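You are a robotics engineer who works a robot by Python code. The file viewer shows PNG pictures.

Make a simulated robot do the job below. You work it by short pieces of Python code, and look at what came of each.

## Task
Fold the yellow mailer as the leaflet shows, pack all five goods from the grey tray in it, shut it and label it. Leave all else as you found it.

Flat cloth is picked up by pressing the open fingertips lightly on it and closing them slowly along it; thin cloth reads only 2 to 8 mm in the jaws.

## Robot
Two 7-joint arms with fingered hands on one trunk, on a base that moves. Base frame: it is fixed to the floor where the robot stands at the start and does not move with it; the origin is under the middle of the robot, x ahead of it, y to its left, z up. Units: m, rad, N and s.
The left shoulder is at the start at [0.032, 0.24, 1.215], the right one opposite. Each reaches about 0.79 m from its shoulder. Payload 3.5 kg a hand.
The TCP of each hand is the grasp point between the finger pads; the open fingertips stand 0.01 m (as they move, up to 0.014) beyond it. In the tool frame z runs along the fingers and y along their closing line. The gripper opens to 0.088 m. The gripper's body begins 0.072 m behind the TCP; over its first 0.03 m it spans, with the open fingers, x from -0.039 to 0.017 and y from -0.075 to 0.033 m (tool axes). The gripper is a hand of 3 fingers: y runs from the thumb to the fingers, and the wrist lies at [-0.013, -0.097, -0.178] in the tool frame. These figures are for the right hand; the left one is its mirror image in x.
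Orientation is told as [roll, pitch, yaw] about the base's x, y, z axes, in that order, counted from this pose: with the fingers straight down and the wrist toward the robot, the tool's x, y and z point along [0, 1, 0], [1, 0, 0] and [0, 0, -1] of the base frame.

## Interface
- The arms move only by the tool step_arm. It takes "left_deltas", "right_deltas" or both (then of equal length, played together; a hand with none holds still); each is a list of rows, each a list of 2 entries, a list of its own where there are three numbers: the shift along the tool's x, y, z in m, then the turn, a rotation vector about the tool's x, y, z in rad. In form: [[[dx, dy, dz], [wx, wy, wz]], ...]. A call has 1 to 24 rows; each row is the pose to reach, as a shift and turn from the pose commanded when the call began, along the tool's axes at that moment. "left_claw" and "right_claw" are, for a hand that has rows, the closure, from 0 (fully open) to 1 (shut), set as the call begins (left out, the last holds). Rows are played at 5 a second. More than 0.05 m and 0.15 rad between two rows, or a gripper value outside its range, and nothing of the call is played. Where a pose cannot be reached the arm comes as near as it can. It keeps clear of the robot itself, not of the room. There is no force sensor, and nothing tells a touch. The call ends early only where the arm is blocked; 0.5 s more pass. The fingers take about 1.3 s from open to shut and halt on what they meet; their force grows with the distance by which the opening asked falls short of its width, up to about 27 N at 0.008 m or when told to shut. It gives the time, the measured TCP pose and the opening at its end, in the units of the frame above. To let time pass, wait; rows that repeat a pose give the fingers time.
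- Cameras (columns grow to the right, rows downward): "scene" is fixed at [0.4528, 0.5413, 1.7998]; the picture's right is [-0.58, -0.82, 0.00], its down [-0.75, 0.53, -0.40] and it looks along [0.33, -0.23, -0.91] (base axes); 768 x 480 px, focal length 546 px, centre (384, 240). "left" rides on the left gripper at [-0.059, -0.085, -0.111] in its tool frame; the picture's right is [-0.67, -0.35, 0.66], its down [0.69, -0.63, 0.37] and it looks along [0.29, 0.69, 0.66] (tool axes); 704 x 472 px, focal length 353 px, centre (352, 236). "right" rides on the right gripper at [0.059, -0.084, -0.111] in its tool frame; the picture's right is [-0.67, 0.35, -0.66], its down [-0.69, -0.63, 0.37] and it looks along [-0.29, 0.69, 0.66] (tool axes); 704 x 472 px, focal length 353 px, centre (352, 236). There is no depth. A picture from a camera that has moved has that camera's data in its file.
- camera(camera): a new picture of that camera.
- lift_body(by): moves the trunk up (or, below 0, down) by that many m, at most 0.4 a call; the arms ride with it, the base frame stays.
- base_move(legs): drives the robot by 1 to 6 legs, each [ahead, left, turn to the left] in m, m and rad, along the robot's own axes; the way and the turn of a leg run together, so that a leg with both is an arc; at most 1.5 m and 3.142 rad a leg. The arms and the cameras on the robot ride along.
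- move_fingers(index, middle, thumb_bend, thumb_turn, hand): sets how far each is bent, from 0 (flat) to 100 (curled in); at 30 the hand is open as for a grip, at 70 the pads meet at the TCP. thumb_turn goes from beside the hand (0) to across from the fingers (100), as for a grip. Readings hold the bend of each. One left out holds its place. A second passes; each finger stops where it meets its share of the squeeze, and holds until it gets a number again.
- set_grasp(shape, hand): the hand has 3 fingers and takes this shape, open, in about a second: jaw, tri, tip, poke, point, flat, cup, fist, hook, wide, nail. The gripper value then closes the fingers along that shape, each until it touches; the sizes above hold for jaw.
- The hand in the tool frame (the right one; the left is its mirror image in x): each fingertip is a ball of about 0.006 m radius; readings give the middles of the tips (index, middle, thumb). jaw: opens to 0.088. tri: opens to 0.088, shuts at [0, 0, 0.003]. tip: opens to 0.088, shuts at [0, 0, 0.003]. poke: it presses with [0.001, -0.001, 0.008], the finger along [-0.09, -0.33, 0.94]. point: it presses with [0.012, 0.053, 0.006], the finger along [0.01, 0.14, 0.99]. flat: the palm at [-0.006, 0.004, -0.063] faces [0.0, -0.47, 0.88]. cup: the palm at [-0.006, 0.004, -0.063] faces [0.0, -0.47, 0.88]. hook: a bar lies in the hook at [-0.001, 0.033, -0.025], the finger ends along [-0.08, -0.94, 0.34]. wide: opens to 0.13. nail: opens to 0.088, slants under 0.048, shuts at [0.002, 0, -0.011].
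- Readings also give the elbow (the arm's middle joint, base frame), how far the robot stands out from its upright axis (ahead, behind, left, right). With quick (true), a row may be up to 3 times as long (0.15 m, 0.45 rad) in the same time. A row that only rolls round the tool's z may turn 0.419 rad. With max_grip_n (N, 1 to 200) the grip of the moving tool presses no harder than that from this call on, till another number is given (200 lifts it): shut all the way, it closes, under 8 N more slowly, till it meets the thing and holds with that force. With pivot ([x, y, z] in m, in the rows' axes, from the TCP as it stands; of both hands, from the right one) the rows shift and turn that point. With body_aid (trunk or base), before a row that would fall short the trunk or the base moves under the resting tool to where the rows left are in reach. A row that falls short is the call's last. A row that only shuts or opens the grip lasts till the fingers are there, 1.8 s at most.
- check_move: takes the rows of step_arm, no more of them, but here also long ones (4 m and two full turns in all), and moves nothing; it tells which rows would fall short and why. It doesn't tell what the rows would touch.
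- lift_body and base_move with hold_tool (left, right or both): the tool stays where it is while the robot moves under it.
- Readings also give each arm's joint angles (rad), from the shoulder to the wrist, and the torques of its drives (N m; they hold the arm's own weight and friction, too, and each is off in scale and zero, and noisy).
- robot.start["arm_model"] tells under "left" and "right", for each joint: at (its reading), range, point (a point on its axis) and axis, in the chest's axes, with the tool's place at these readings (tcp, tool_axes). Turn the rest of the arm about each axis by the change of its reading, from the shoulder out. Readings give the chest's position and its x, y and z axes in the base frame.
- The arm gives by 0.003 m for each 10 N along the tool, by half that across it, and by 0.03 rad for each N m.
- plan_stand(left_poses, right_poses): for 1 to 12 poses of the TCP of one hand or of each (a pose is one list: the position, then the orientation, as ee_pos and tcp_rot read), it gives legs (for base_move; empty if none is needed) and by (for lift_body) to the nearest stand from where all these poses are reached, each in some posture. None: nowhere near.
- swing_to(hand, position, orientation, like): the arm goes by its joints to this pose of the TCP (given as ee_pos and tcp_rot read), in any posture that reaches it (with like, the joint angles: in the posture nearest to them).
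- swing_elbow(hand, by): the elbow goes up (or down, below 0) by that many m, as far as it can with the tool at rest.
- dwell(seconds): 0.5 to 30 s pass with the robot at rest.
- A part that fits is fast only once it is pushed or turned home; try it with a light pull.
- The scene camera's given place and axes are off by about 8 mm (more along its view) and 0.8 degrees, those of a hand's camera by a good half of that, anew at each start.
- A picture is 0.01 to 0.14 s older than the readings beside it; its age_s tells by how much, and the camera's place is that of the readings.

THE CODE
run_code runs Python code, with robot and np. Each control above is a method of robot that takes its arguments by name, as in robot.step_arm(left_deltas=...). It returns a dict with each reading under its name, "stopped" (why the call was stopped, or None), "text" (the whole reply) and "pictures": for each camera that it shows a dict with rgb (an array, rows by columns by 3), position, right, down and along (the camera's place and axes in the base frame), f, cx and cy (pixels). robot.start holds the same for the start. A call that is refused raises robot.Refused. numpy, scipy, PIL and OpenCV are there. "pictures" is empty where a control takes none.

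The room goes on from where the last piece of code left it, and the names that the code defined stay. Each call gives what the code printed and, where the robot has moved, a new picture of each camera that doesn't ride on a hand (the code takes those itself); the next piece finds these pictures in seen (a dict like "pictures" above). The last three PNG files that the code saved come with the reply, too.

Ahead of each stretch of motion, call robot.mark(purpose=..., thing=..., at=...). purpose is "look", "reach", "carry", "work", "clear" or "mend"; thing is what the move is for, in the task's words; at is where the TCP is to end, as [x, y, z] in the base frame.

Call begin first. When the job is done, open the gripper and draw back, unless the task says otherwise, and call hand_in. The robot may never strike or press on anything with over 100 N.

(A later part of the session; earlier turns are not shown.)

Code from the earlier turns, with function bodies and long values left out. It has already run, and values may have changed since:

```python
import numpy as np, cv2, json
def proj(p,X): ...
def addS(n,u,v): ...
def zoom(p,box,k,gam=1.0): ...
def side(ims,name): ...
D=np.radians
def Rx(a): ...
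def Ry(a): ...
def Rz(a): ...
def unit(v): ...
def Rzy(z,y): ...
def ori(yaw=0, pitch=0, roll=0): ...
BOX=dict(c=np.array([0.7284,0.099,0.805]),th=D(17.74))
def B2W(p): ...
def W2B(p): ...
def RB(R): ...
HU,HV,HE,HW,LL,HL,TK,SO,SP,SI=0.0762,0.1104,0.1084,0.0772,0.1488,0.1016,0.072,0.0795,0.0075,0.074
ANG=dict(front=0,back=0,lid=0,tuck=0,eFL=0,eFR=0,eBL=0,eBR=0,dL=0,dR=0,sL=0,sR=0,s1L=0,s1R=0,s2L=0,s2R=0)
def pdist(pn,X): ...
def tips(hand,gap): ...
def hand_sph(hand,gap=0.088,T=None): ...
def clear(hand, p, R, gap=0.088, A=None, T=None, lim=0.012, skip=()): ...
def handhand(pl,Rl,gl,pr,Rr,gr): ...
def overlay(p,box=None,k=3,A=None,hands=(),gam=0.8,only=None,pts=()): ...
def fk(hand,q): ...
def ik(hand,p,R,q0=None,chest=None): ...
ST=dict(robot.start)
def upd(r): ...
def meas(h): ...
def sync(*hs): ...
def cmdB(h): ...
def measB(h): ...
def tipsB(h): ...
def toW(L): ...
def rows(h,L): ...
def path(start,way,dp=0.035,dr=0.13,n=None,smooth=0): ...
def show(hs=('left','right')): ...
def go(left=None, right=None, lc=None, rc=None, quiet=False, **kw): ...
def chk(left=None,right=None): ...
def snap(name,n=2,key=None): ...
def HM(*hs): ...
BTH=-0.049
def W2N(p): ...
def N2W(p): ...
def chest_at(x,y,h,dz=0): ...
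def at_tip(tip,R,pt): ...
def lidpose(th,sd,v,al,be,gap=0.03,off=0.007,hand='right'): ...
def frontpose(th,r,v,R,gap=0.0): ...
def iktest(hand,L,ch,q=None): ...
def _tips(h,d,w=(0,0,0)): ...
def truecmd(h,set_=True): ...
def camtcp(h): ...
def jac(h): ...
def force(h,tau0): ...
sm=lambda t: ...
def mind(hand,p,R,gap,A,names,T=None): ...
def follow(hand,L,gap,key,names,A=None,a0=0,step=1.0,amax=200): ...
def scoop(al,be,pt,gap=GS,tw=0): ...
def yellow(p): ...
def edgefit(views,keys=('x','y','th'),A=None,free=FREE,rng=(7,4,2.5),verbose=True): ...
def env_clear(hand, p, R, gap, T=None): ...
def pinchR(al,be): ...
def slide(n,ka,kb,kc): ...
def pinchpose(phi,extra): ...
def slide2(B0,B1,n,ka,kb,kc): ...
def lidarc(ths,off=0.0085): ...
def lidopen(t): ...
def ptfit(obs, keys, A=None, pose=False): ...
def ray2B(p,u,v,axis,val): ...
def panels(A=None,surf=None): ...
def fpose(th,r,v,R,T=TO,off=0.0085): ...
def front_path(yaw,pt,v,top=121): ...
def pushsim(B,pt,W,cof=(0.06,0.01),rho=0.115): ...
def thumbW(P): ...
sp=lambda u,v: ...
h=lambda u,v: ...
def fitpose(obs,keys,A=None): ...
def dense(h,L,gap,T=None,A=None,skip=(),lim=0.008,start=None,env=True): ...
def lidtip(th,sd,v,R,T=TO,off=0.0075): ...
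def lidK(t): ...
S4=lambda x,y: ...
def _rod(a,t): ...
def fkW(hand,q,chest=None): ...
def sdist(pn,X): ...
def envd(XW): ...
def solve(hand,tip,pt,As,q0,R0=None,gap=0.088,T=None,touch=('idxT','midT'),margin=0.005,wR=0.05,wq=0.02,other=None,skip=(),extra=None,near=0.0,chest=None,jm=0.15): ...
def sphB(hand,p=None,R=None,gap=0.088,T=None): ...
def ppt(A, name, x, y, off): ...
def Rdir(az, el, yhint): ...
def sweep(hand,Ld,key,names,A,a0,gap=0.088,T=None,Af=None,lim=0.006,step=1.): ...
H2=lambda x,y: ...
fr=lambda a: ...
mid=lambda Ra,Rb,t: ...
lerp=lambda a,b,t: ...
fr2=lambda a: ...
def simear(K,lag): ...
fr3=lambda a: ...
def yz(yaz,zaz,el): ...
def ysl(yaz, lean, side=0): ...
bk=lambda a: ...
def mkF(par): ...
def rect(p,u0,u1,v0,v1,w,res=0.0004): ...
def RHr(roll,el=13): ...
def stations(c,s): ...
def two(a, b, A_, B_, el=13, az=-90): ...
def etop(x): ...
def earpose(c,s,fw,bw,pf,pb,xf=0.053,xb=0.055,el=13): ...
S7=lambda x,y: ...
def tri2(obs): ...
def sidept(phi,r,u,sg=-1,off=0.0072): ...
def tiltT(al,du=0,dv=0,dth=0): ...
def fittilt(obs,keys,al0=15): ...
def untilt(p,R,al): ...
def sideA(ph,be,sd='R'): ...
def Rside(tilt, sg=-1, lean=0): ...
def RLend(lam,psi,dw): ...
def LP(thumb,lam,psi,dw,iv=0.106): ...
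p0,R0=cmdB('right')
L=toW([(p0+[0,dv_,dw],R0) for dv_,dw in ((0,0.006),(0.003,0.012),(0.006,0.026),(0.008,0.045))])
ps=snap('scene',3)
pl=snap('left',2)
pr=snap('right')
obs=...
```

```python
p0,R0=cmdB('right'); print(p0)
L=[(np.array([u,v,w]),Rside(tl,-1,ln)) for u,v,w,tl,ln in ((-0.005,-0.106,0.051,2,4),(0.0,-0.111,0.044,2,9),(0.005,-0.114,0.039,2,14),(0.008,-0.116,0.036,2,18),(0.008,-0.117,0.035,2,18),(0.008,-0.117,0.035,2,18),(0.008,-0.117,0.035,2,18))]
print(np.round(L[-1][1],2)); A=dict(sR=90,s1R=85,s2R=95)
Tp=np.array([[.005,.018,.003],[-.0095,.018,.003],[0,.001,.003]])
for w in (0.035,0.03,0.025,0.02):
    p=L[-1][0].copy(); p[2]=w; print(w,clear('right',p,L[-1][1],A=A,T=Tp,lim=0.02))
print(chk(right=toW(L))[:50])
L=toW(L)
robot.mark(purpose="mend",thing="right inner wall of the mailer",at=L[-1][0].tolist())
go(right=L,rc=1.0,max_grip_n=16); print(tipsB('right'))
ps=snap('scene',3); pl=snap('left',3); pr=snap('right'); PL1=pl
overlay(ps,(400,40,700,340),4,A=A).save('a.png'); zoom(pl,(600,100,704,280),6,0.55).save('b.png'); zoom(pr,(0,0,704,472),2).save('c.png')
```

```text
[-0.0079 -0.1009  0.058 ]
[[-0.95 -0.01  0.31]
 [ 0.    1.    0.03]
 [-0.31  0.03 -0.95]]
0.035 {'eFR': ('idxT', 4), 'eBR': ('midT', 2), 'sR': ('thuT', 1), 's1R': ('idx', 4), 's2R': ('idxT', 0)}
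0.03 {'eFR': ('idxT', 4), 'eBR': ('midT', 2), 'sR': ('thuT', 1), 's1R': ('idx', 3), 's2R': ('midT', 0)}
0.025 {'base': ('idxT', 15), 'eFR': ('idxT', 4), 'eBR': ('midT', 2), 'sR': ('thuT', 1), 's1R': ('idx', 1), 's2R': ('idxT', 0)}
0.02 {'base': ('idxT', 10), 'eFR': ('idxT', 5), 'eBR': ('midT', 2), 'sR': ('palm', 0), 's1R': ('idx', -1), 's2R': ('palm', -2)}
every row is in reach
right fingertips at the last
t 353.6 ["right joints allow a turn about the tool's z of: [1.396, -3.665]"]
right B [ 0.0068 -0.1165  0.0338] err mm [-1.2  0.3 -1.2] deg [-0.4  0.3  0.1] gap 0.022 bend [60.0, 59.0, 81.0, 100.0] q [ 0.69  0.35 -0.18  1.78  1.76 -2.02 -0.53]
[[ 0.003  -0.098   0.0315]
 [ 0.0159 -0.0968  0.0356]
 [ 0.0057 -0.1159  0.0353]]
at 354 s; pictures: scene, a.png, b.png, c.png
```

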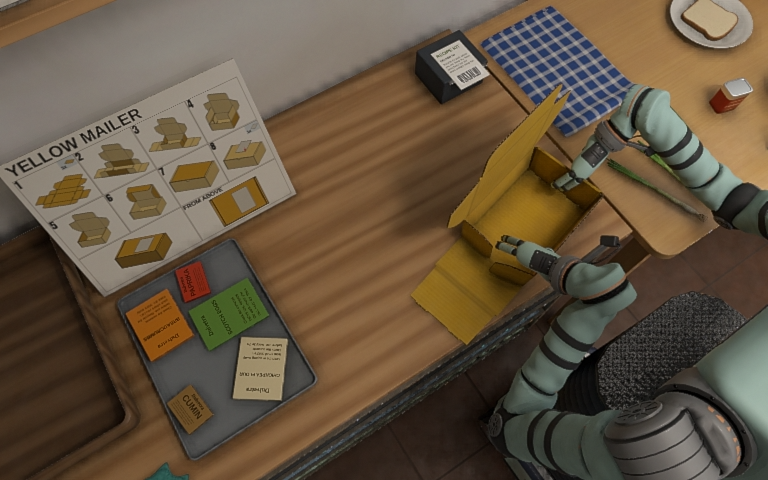

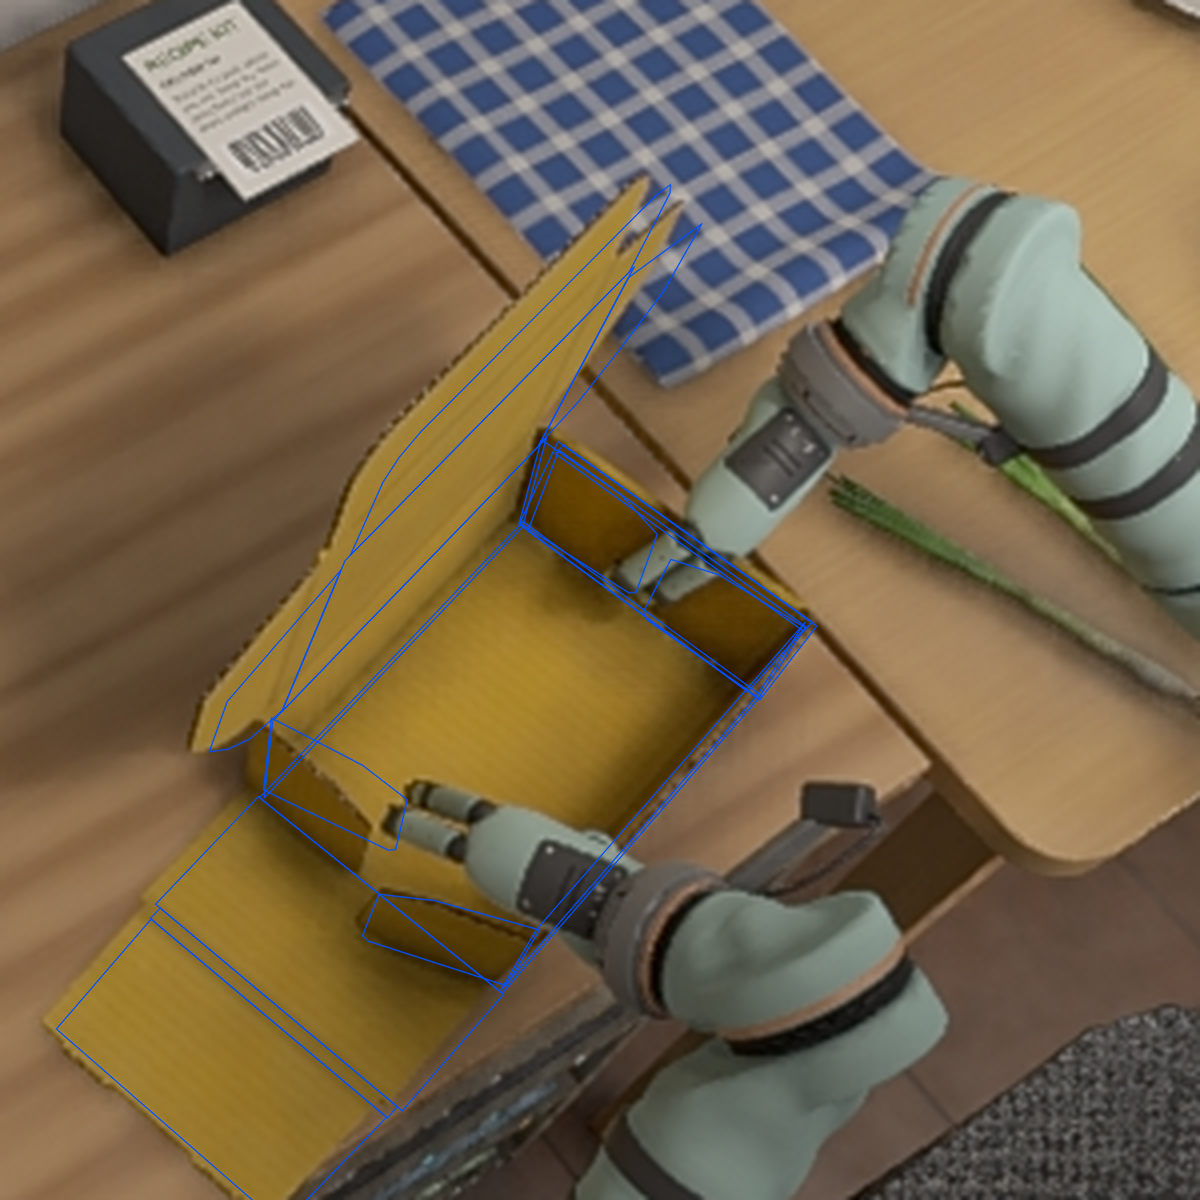

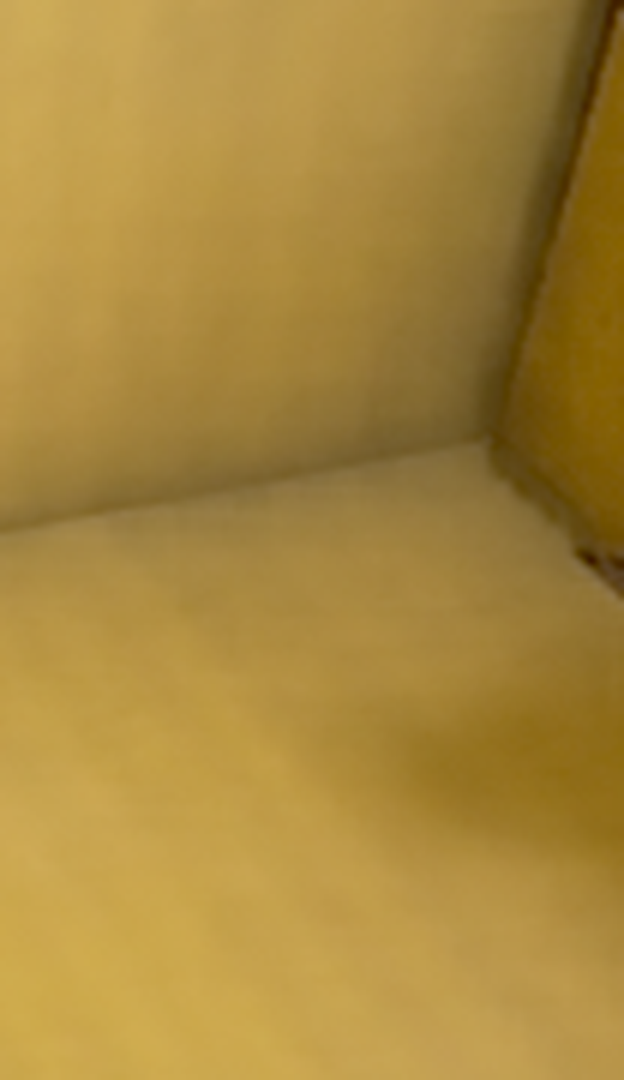

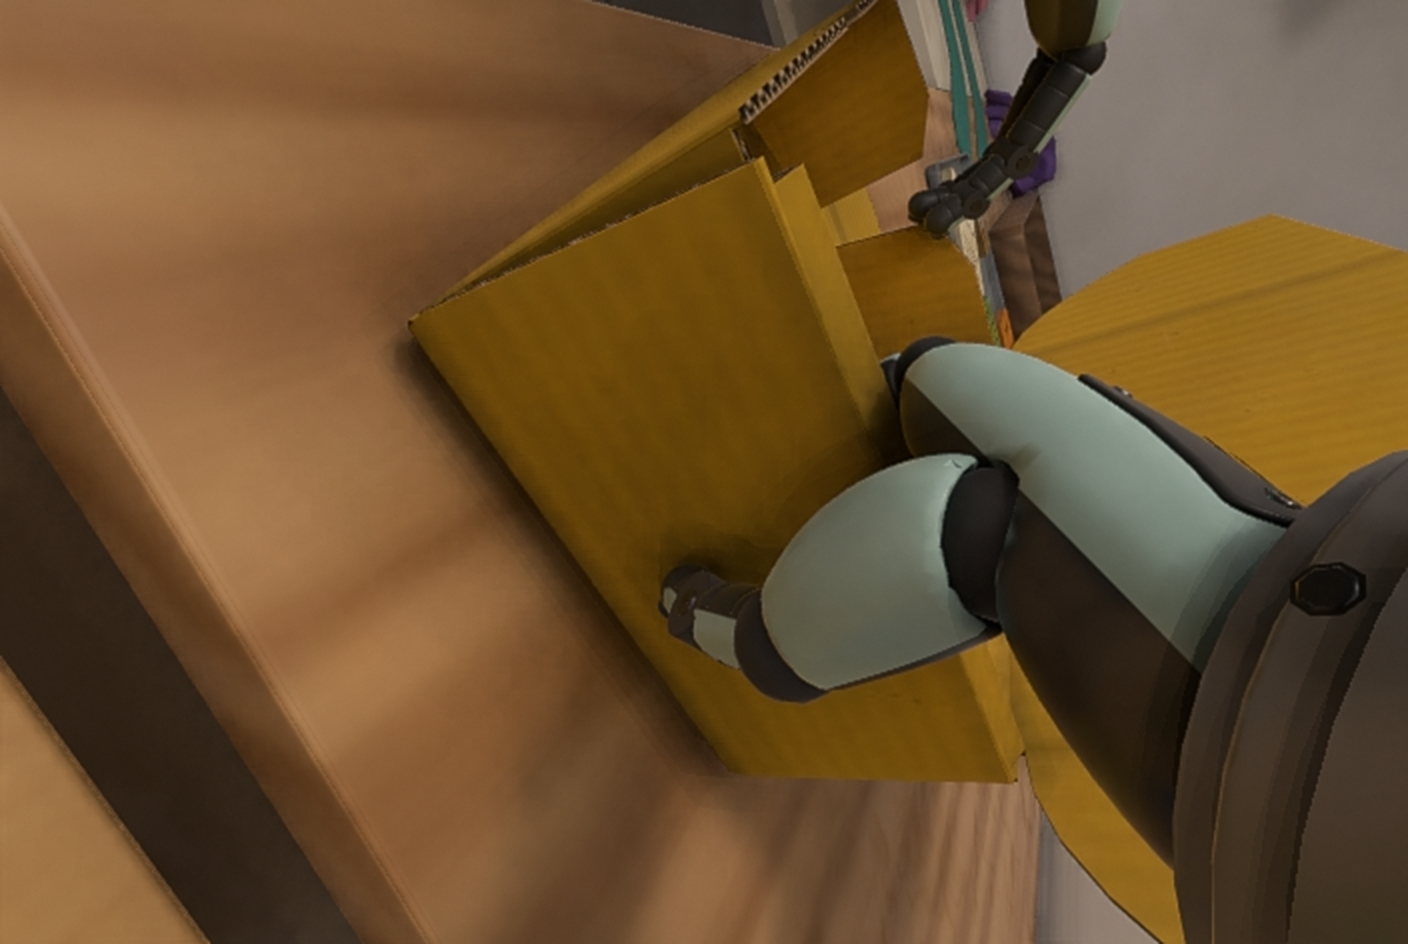

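```python
R=Rside(2,-1,18)
L=toW([(np.array([u,-0.116,w]),R) for u,w in ((0.003,0.033),(-0.001,0.030),(-0.001,0.024),(-0.001,0.018),(-0.001,0.013),(-0.001,0.010),(-0.001,0.010))])
robot.mark(purpose="work",thing="right inner wall of the mailer",at=L[-1][0].tolist())
go(right=L,rc=1.0,max_grip_n=7); print(tipsB('right'))
ps=snap('scene',3); pl=snap('left',3); pr=snap('right'); PL2=pl
overlay(ps,(400,40,700,340),4,A=A).save('a.png'); zoom(pl,(600,100,704,280),6,0.55).save('b.png'); zoom(pr,(0,0,704,472),2).save('c.png')
```

```text
t 355.2 ["right joints allow a turn about the tool's z of: [1.222, -3.665]"]
right B [-0.0038 -0.1144  0.0188] err mm [-3.   1.1  8.8] deg [ 0.2  0.8 -0.1] gap 0.0137 bend [61.0, 61.0, 73.0, 100.0] q [ 0.64  0.33 -0.17  1.78  1.74 -2.02 -0.56]
[[-0.0078 -0.0981  0.0149]
 [ 0.0051 -0.0967  0.0207]
 [-0.0025 -0.1159  0.0182]]
at 355 s; pictures: scene, a.png, b.png, c.png
```

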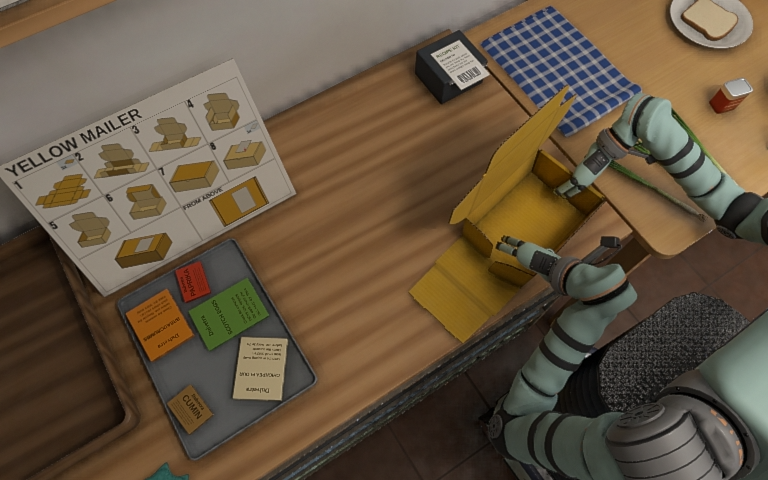

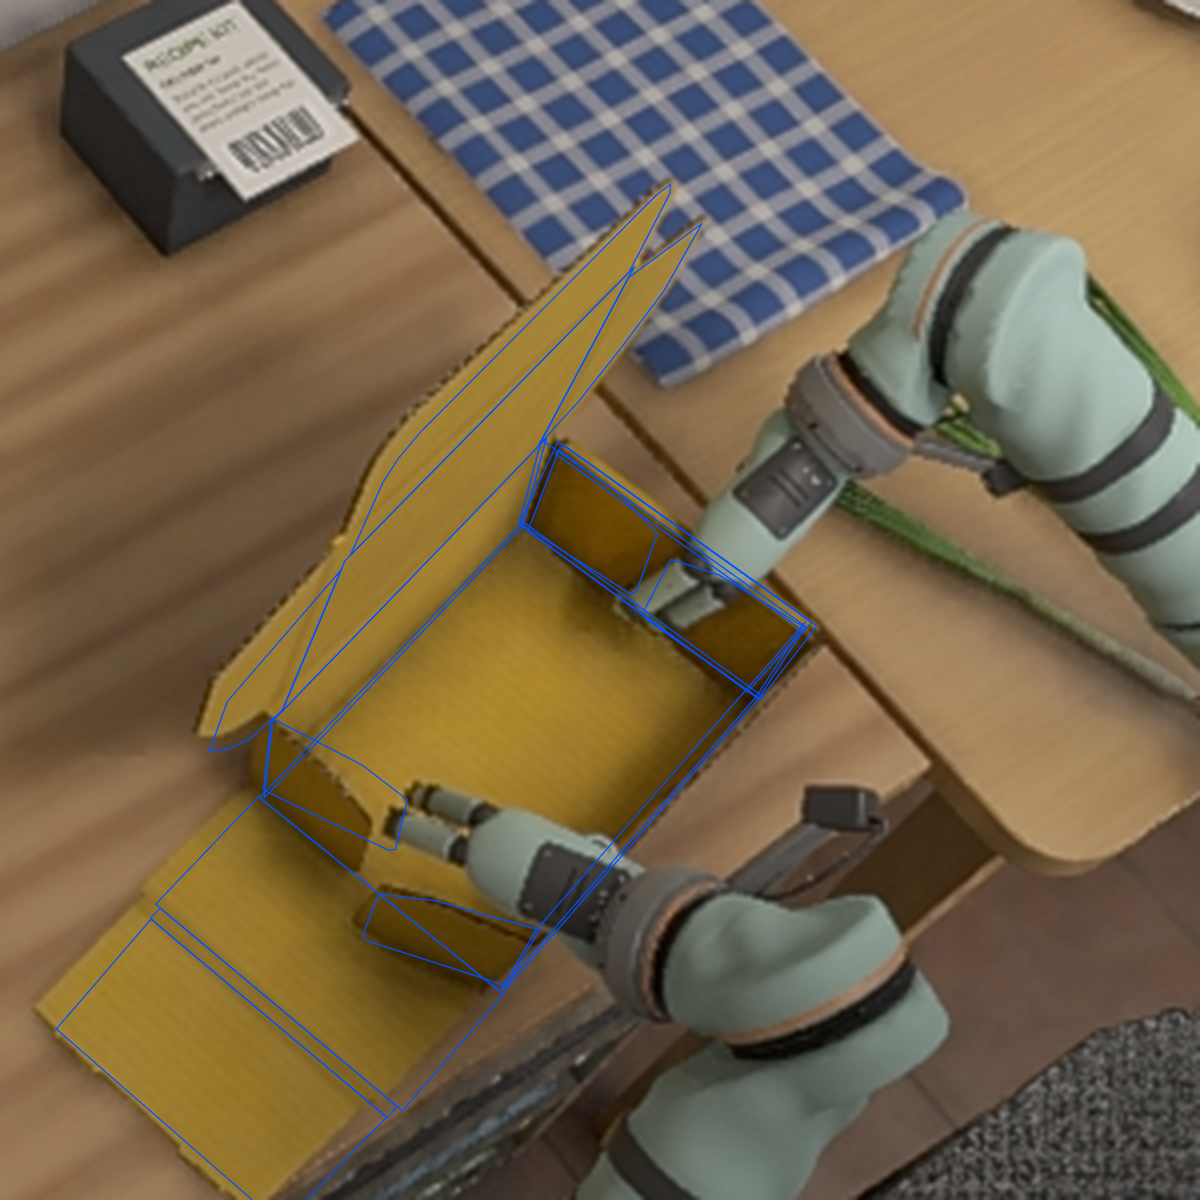

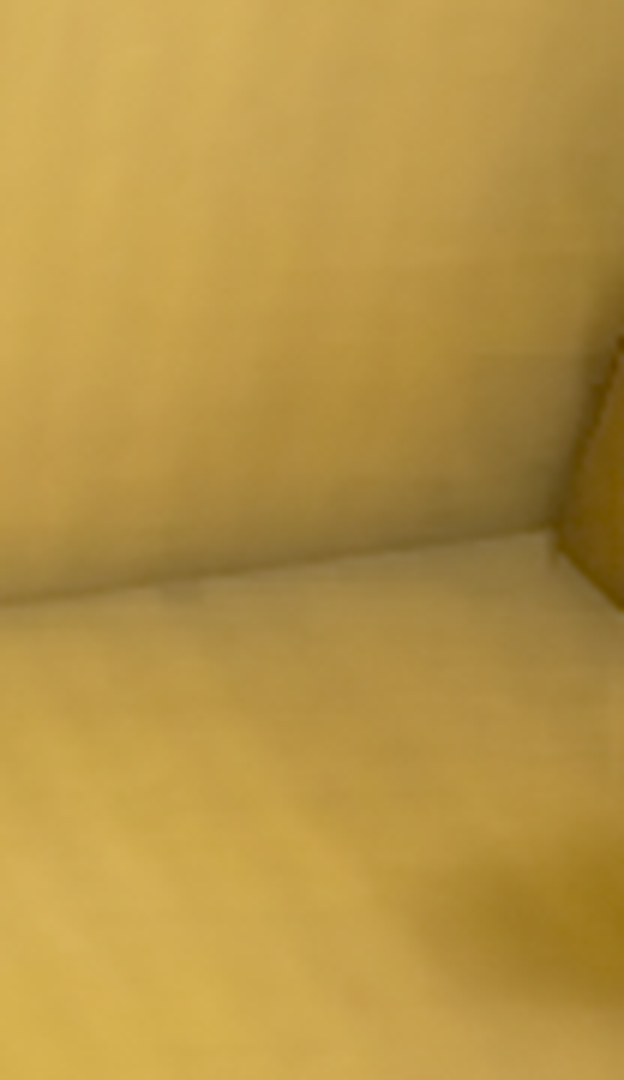

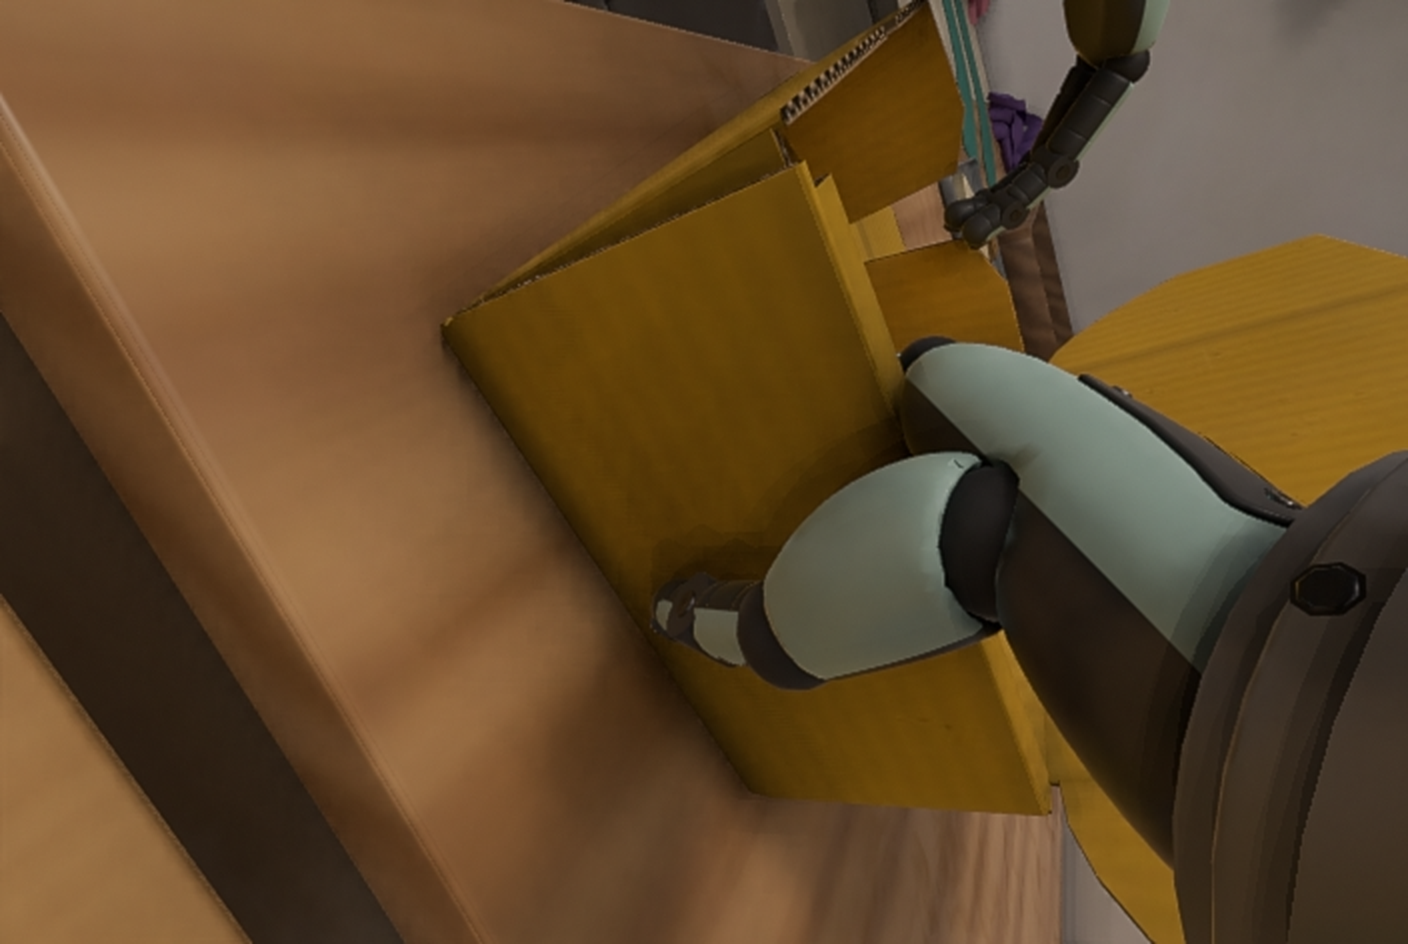

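```python
ANG.update(front=84,back=82,eBL=86,eFL=66,sR=90,s1R=95,s2R=85)
obs=[(ps,'s2L',(SI,.070),S4(36,1009)),(ps,'sL',(SO,.077),S4(140,891)),(ps,'sL',(SO,-.077),S4(385,1098)),(ps,'tuck',(.067,-.09),S4(668,180)),(ps,'dL',(.068,.065),S4(196,733)),(ps,'back',(HW,HE),S4(266,715)),(ps,'eFL',(.0725,.060),S4(380,887)),(ps,'eBL',(.0725,.060),S4(371,822)),(ps,'front',(HW,-HE),S4(826,642)),(ps,'back',(0,-HE),S4(523,522)),
(pr,'sR',(0,-.077),H2(444,331)),(pr,'sR',(0,.077),H2(752,793)),(pr,'front',(HW,-HE),H2(785,122)),(pr,'eFL',(.0725,.008),H2(955,172))][:-1]
fitpose(obs,['front','back','lid','eBL','eFL'])
print(tipsB('left'),tipsB('right'))
overlay(ps,(400,40,700,340),4).save('a.png'); overlay(pl,None,2).save('b.png'); overlay(pr,None,2).save('c.png')
```

```text
{'front': 83.1, 'back': 85.6, 'lid': 6.0, 'eBL': 85.8, 'eFL': 67.3, 'du': 5.7, 'dv': 0.4, 'dth': -1.7} res [ 0.5 -0.5  0.2 -1.4 -1.8  0.3  0.1 -0.5  0.2  0.9 -0.3 -1.6  0.7  0.2  0.2  0.2 -2.6 -1.1 -0.8  0.2 -1.5 -0.3  1.9 -1.2 -2.3 -0. ]
bench frame [0.1286 0.174  0.0018] 12.452631401125368
[[ 0.0006  0.0923  0.0708]
 [-0.0051  0.1011  0.0649]
 [-0.1065  0.0541  0.069 ]] [[-0.0105 -0.0989  0.0149]
 [ 0.0024 -0.097   0.0207]
 [-0.0047 -0.1166  0.0182]]
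at 355 s; pictures: a.png, b.png, c.png
```

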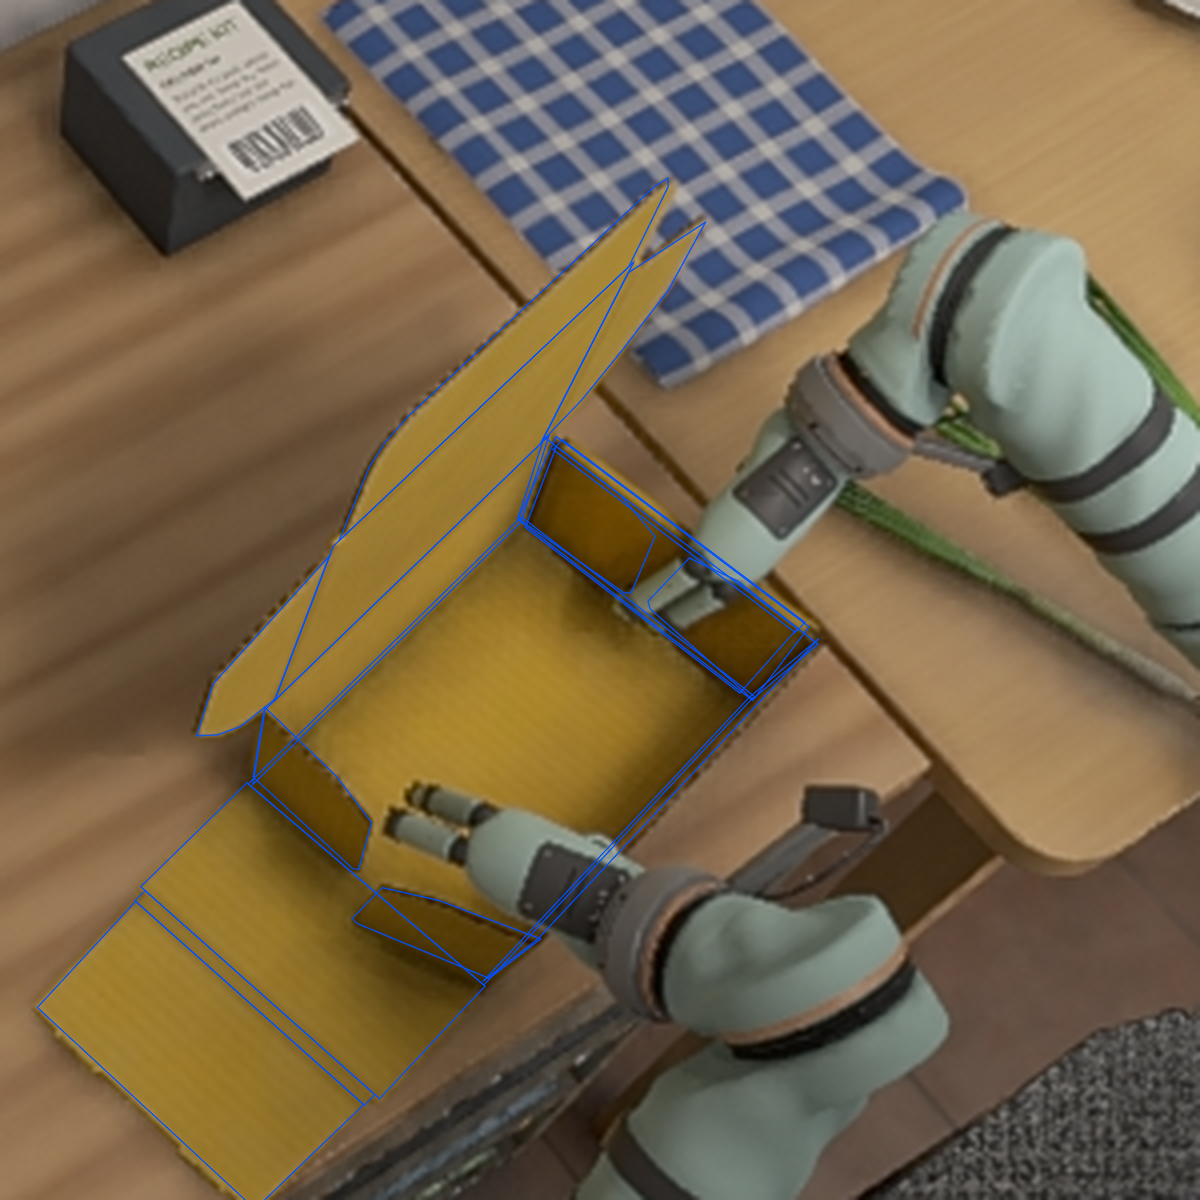

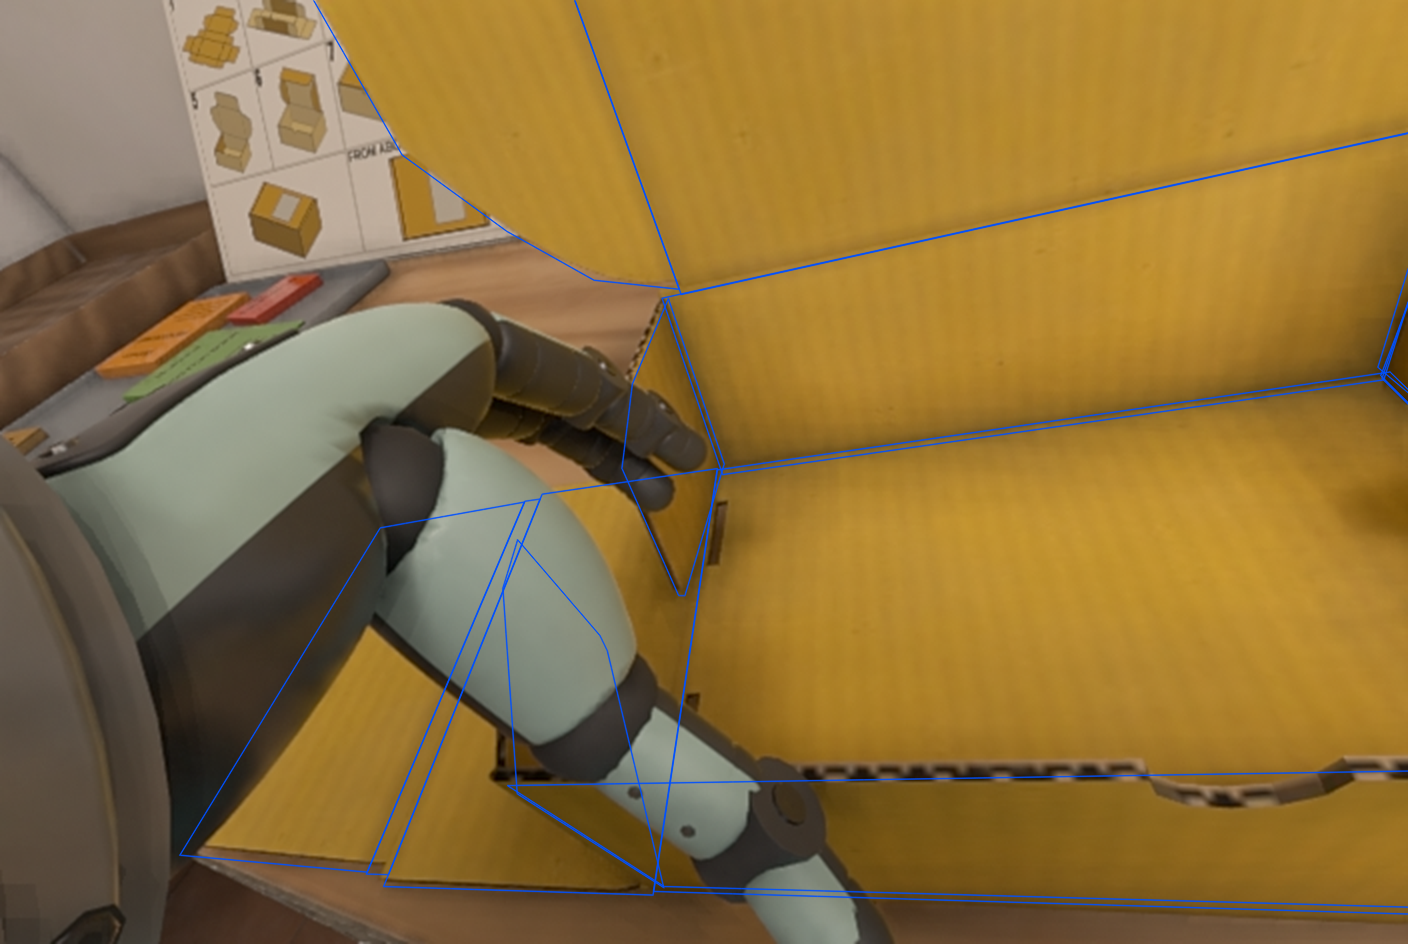

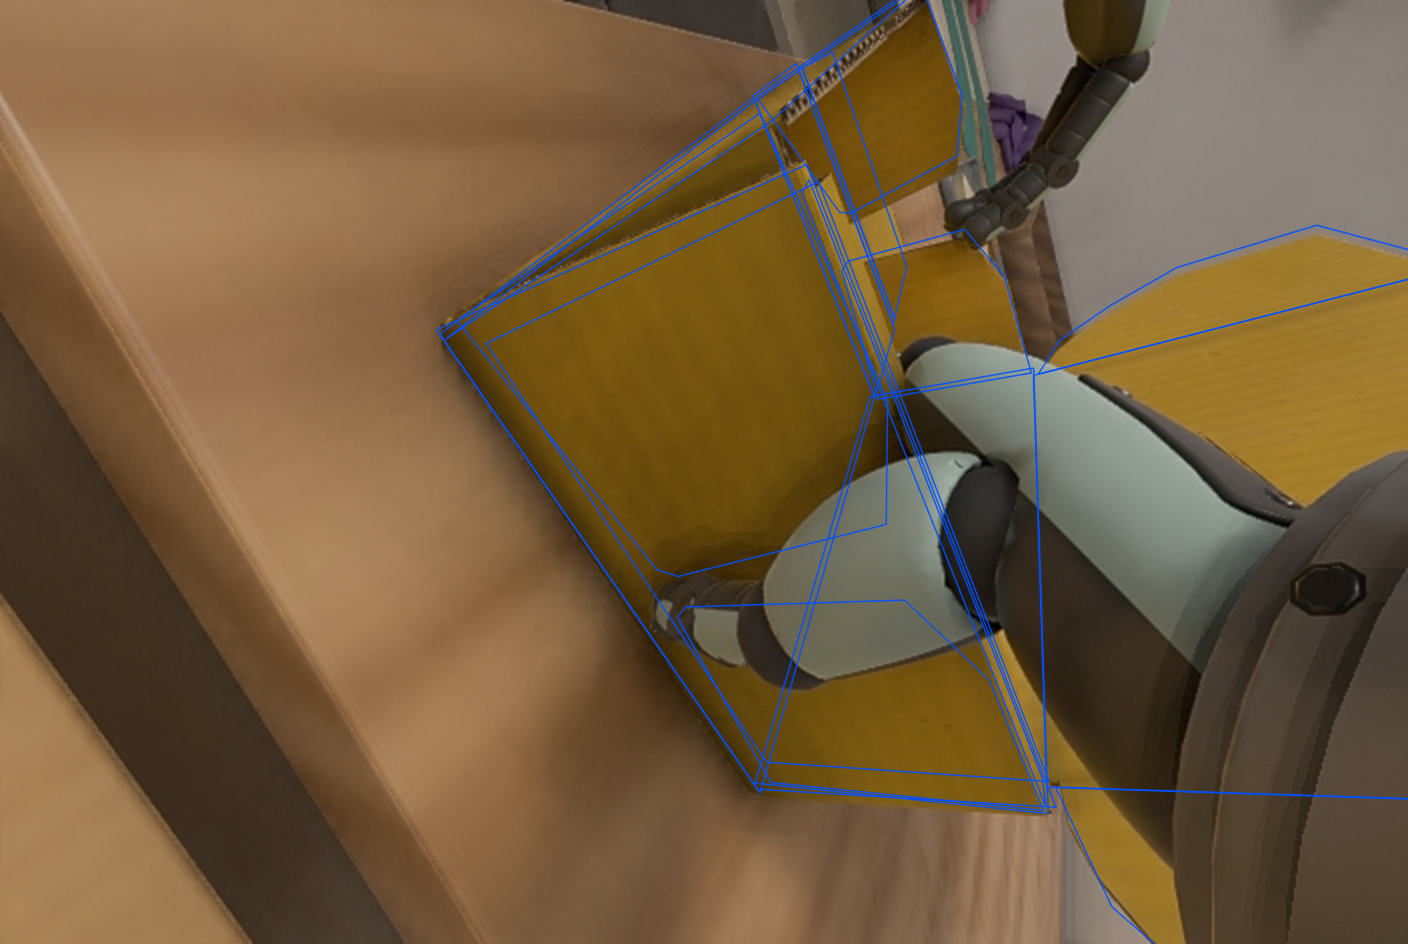

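```python
GL=0.06; TML=tips('left',GL)[:2].mean(0)
def Laz(az,tilt,lean=0):
    y=np.array([np.cos(D(az)),np.sin(D(az)),0]); z=y*np.sin(D(tilt))+np.array([0,0,-np.cos(D(tilt))]); R=Rzy(z,y); return R@Ry(D(lean))
pc,Rc=cmdB('left'); RE=Laz(-85,10)
at=lambda pt,R:(np.array(pt)-R@TML,R)
way=[(pc+[0.004,0.0,0.03],mid(Rc,RE,0.06)),(np.array([-0.02,0.115,0.112]),mid(Rc,RE,0.45)),at((-0.036,0.150,0.105),mid(Rc,RE,0.85)),at((-0.038,0.157,0.075),RE),at((-0.038,0.152,0.054),RE)]
L1=path((pc,Rc),way,0.03,0.14)
arc=[(-0.036,0.135),(-0.034,0.117),(-0.033,0.099),(-0.037,0.083),(-0.044,0.072),(-0.051,0.064)]
L2=[at((u,v,0.054),RE) for u,v in arc]
print(len(L1))
q=None
for i,(p,R) in enumerate(L1):
    g=max(GL,0.105-0.013*i); q,e,pts=ik('left',B2W(p),RB(R),q); print(i,np.round(p,3),clear('left',p,R,g,lim=0.010),round(np.linalg.norm(pts[5]-pts[1]),3))
for p,R in L2:
    e=next(e for e in range(60,181) if not clear('left',p,R,GL,A=dict(eFL=e),lim=0.0025,skip=[k for k in panels() if k!='eFL']) and all(not clear('left',p,R,GL,A=dict(eFL=e2),lim=0.0025,skip=[k for k in panels() if k!='eFL']) for e2 in range(e,178,6)))
    print(e,clear('left',p,R,GL,A=dict(eFL=e),lim=0.012))
print(chk(left=toW(L1+L2))[:200])
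```

```text
15
0 [-0.034  0.077  0.095] {'front': ('thuT', 9)} 0.25
1 [-0.031  0.084  0.099] {'front': ('thuT', 8)} 0.242
2 [-0.029  0.091  0.102] {} 0.242
3 [-0.026  0.098  0.105] {} 0.242
4 [-0.024  0.105  0.108] {} 0.242
5 [-0.021  0.111  0.111] {} 0.242
6 [-0.023  0.121  0.111] {} 0.244
7 [-0.028  0.133  0.109] {} 0.247
8 [-0.034  0.145  0.107] {} 0.253
9 [-0.039  0.157  0.104] {} 0.26
10 [-0.045  0.169  0.102] {} 0.268
11 [-0.05   0.181  0.1  ] {} 0.277
12 [-0.048  0.187  0.088] {} 0.294
13 [-0.044  0.191  0.075] {} 0.312
14 [-0.043  0.188  0.051] {} 0.323
71 {'eFL': ('mid', 3)}
89 {'eFL': ('idx', 3)}
113 {'eFL': ('idxT', 3)}
133 {'eFL': ('idxT', 3)}
148 {'eFL': ('idxT', 3)}
160 {'eFL': ('idxT', 3)}
left hand would fall short: row 3, 4, 5, 6, 7, 8, 9, 10, 11, 12, 13, 14, 15, 16, 17, 18, 19, 20, 21 (row 3: joint 4 at its end (1 is at the shoulder); short by 0.007 m and 0.105 rad; another posture o
at 355 s; pictures: scene
```

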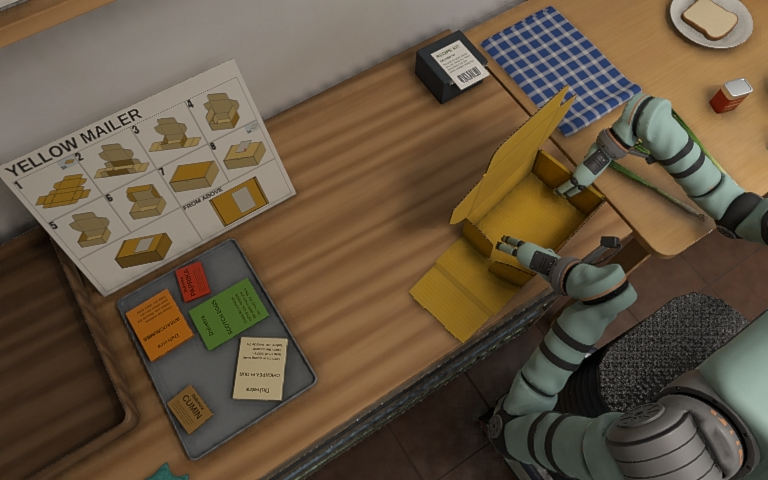

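```python
def reach(h,p,R):   # box-frame pose -> shoulder-wrist distance
    sh=fkW(h,ST[h+'_joint angles'])[2][1]; w=np.array([.013 if h=='left' else -.013,-.097,-.178]); return float(np.linalg.norm(B2W(p+R@w)-sh))
way=[(pc+[0.012,-0.002,0.028],Laz(12,8,-22) ),(np.array([0.005,0.095,0.112]),Laz(-20,-2,-8)),(np.array([-0.002,0.135,0.112]),Laz(-52,0,0)),at((-0.030,0.152,0.105),Laz(-78,6,0)),at((-0.038,0.157,0.075),RE),at((-0.038,0.152,0.054),RE)]
print(np.round(Rc,2),np.round(way[0][1],2))
L1=path((pc,Rc),way,0.03,0.14)
for i,(p,R) in enumerate(L1):
    g=max(GL,0.105-0.013*i); print(i,np.round(p,3),clear('left',p,R,g,lim=0.012),round(reach('left',p,R),3))
print(chk(left=toW(L1+L2))[:400])
```

```text
[[-0.34  0.89  0.31]
 [ 0.81  0.44 -0.39]
 [-0.48  0.12 -0.87]] [[-0.14  0.97  0.2 ]
 [ 0.92  0.21 -0.34]
 [-0.37  0.14 -0.92]]
0 [-0.031  0.076  0.081] {'front': ('thuT', -3)} 0.26
1 [-0.025  0.076  0.094] {'front': ('thuT', 8)} 0.26
2 [-0.018  0.08   0.098] {} 0.265
3 [-0.012  0.084  0.102] {} 0.274
4 [-0.005  0.089  0.106] {} 0.286
5 [0.002 0.093 0.11 ] {} 0.302
6 [0.004 0.1   0.112] {} 0.308
7 [0.003 0.109 0.112] {} 0.305
8 [0.001 0.119 0.112] {} 0.304
9 [-0.001  0.128  0.112] {} 0.304
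10 [-0.005  0.139  0.111] {} 0.303
11 [-0.016  0.154  0.109] {} 0.298
12 [-0.027  0.17   0.107] {} 0.296
13 [-0.038  0.185  0.105] {} 0.298
14 [-0.043  0.191  0.079] {} 0.311
15 [-0.043  0.188  0.051] {} 0.321
every row is in reach
left fingertips at the last pose, as now bent (base frame): [[0.605, 0.077, 0.858], [0.617, 0.083, 0.858], [0.583, 0.189, 0.856]]
at 355 s; pictures: scene
```

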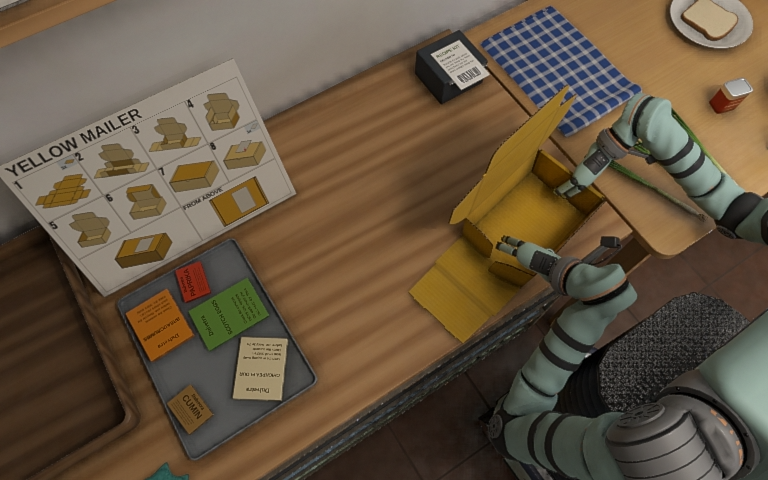

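```python
way[0]=(pc+[0.008,-0.002,0.032],Laz(14,9,-23))
L1=path((pc,Rc),way,0.03,0.14); Tn=np.array([[-.005,.041,.003],[.0095,.043,.003],[0,-.07,-.013]])
print([clear('left',p,R,T=Tn,lim=0.008) for p,R in L1[:10]])
robot.mark(purpose="reach",thing="left front ear of the mailer",at=B2W(L1[-1][0]).tolist())
go(left=toW(L1[:10]))
pl=snap('left',3)
overlay(pl,None,2,gam=0.7,only=('base',)).save('b.png')
uv=proj(pl,B2W([[0.08,-0.105,0],[-0.08,-0.105,0]])); print(uv)
bx=(int(max(0,uv[:,0].min()-25)),int(max(0,uv[:,1].min()-40)),int(min(704,uv[:,0].max()+25)),int(min(472,uv[:,1].max()+25))); zoom(pl,bx,6,0.55).save('c.png')
```

```text
[{}, {}, {}, {}, {}, {}, {}, {}, {}, {}]
t 358.3 ["left joints allow a turn about the tool's z of: [1.92, -1.047]"]
left B [0.0001 0.1281 0.1112] err mm [ 0.9  0.2 -0.8] deg [ 0.1 -0.1 -0. ] gap 0.0981 bend [38.0, 40.0, 0.0, 100.0] q [ 0.65  0.51 -0.15  2.28  1.62 -2.3   1.07]
[[417.6864  90.5559]
 [616.5815  13.3962]]
at 358 s; pictures: scene, b.png, c.png
```

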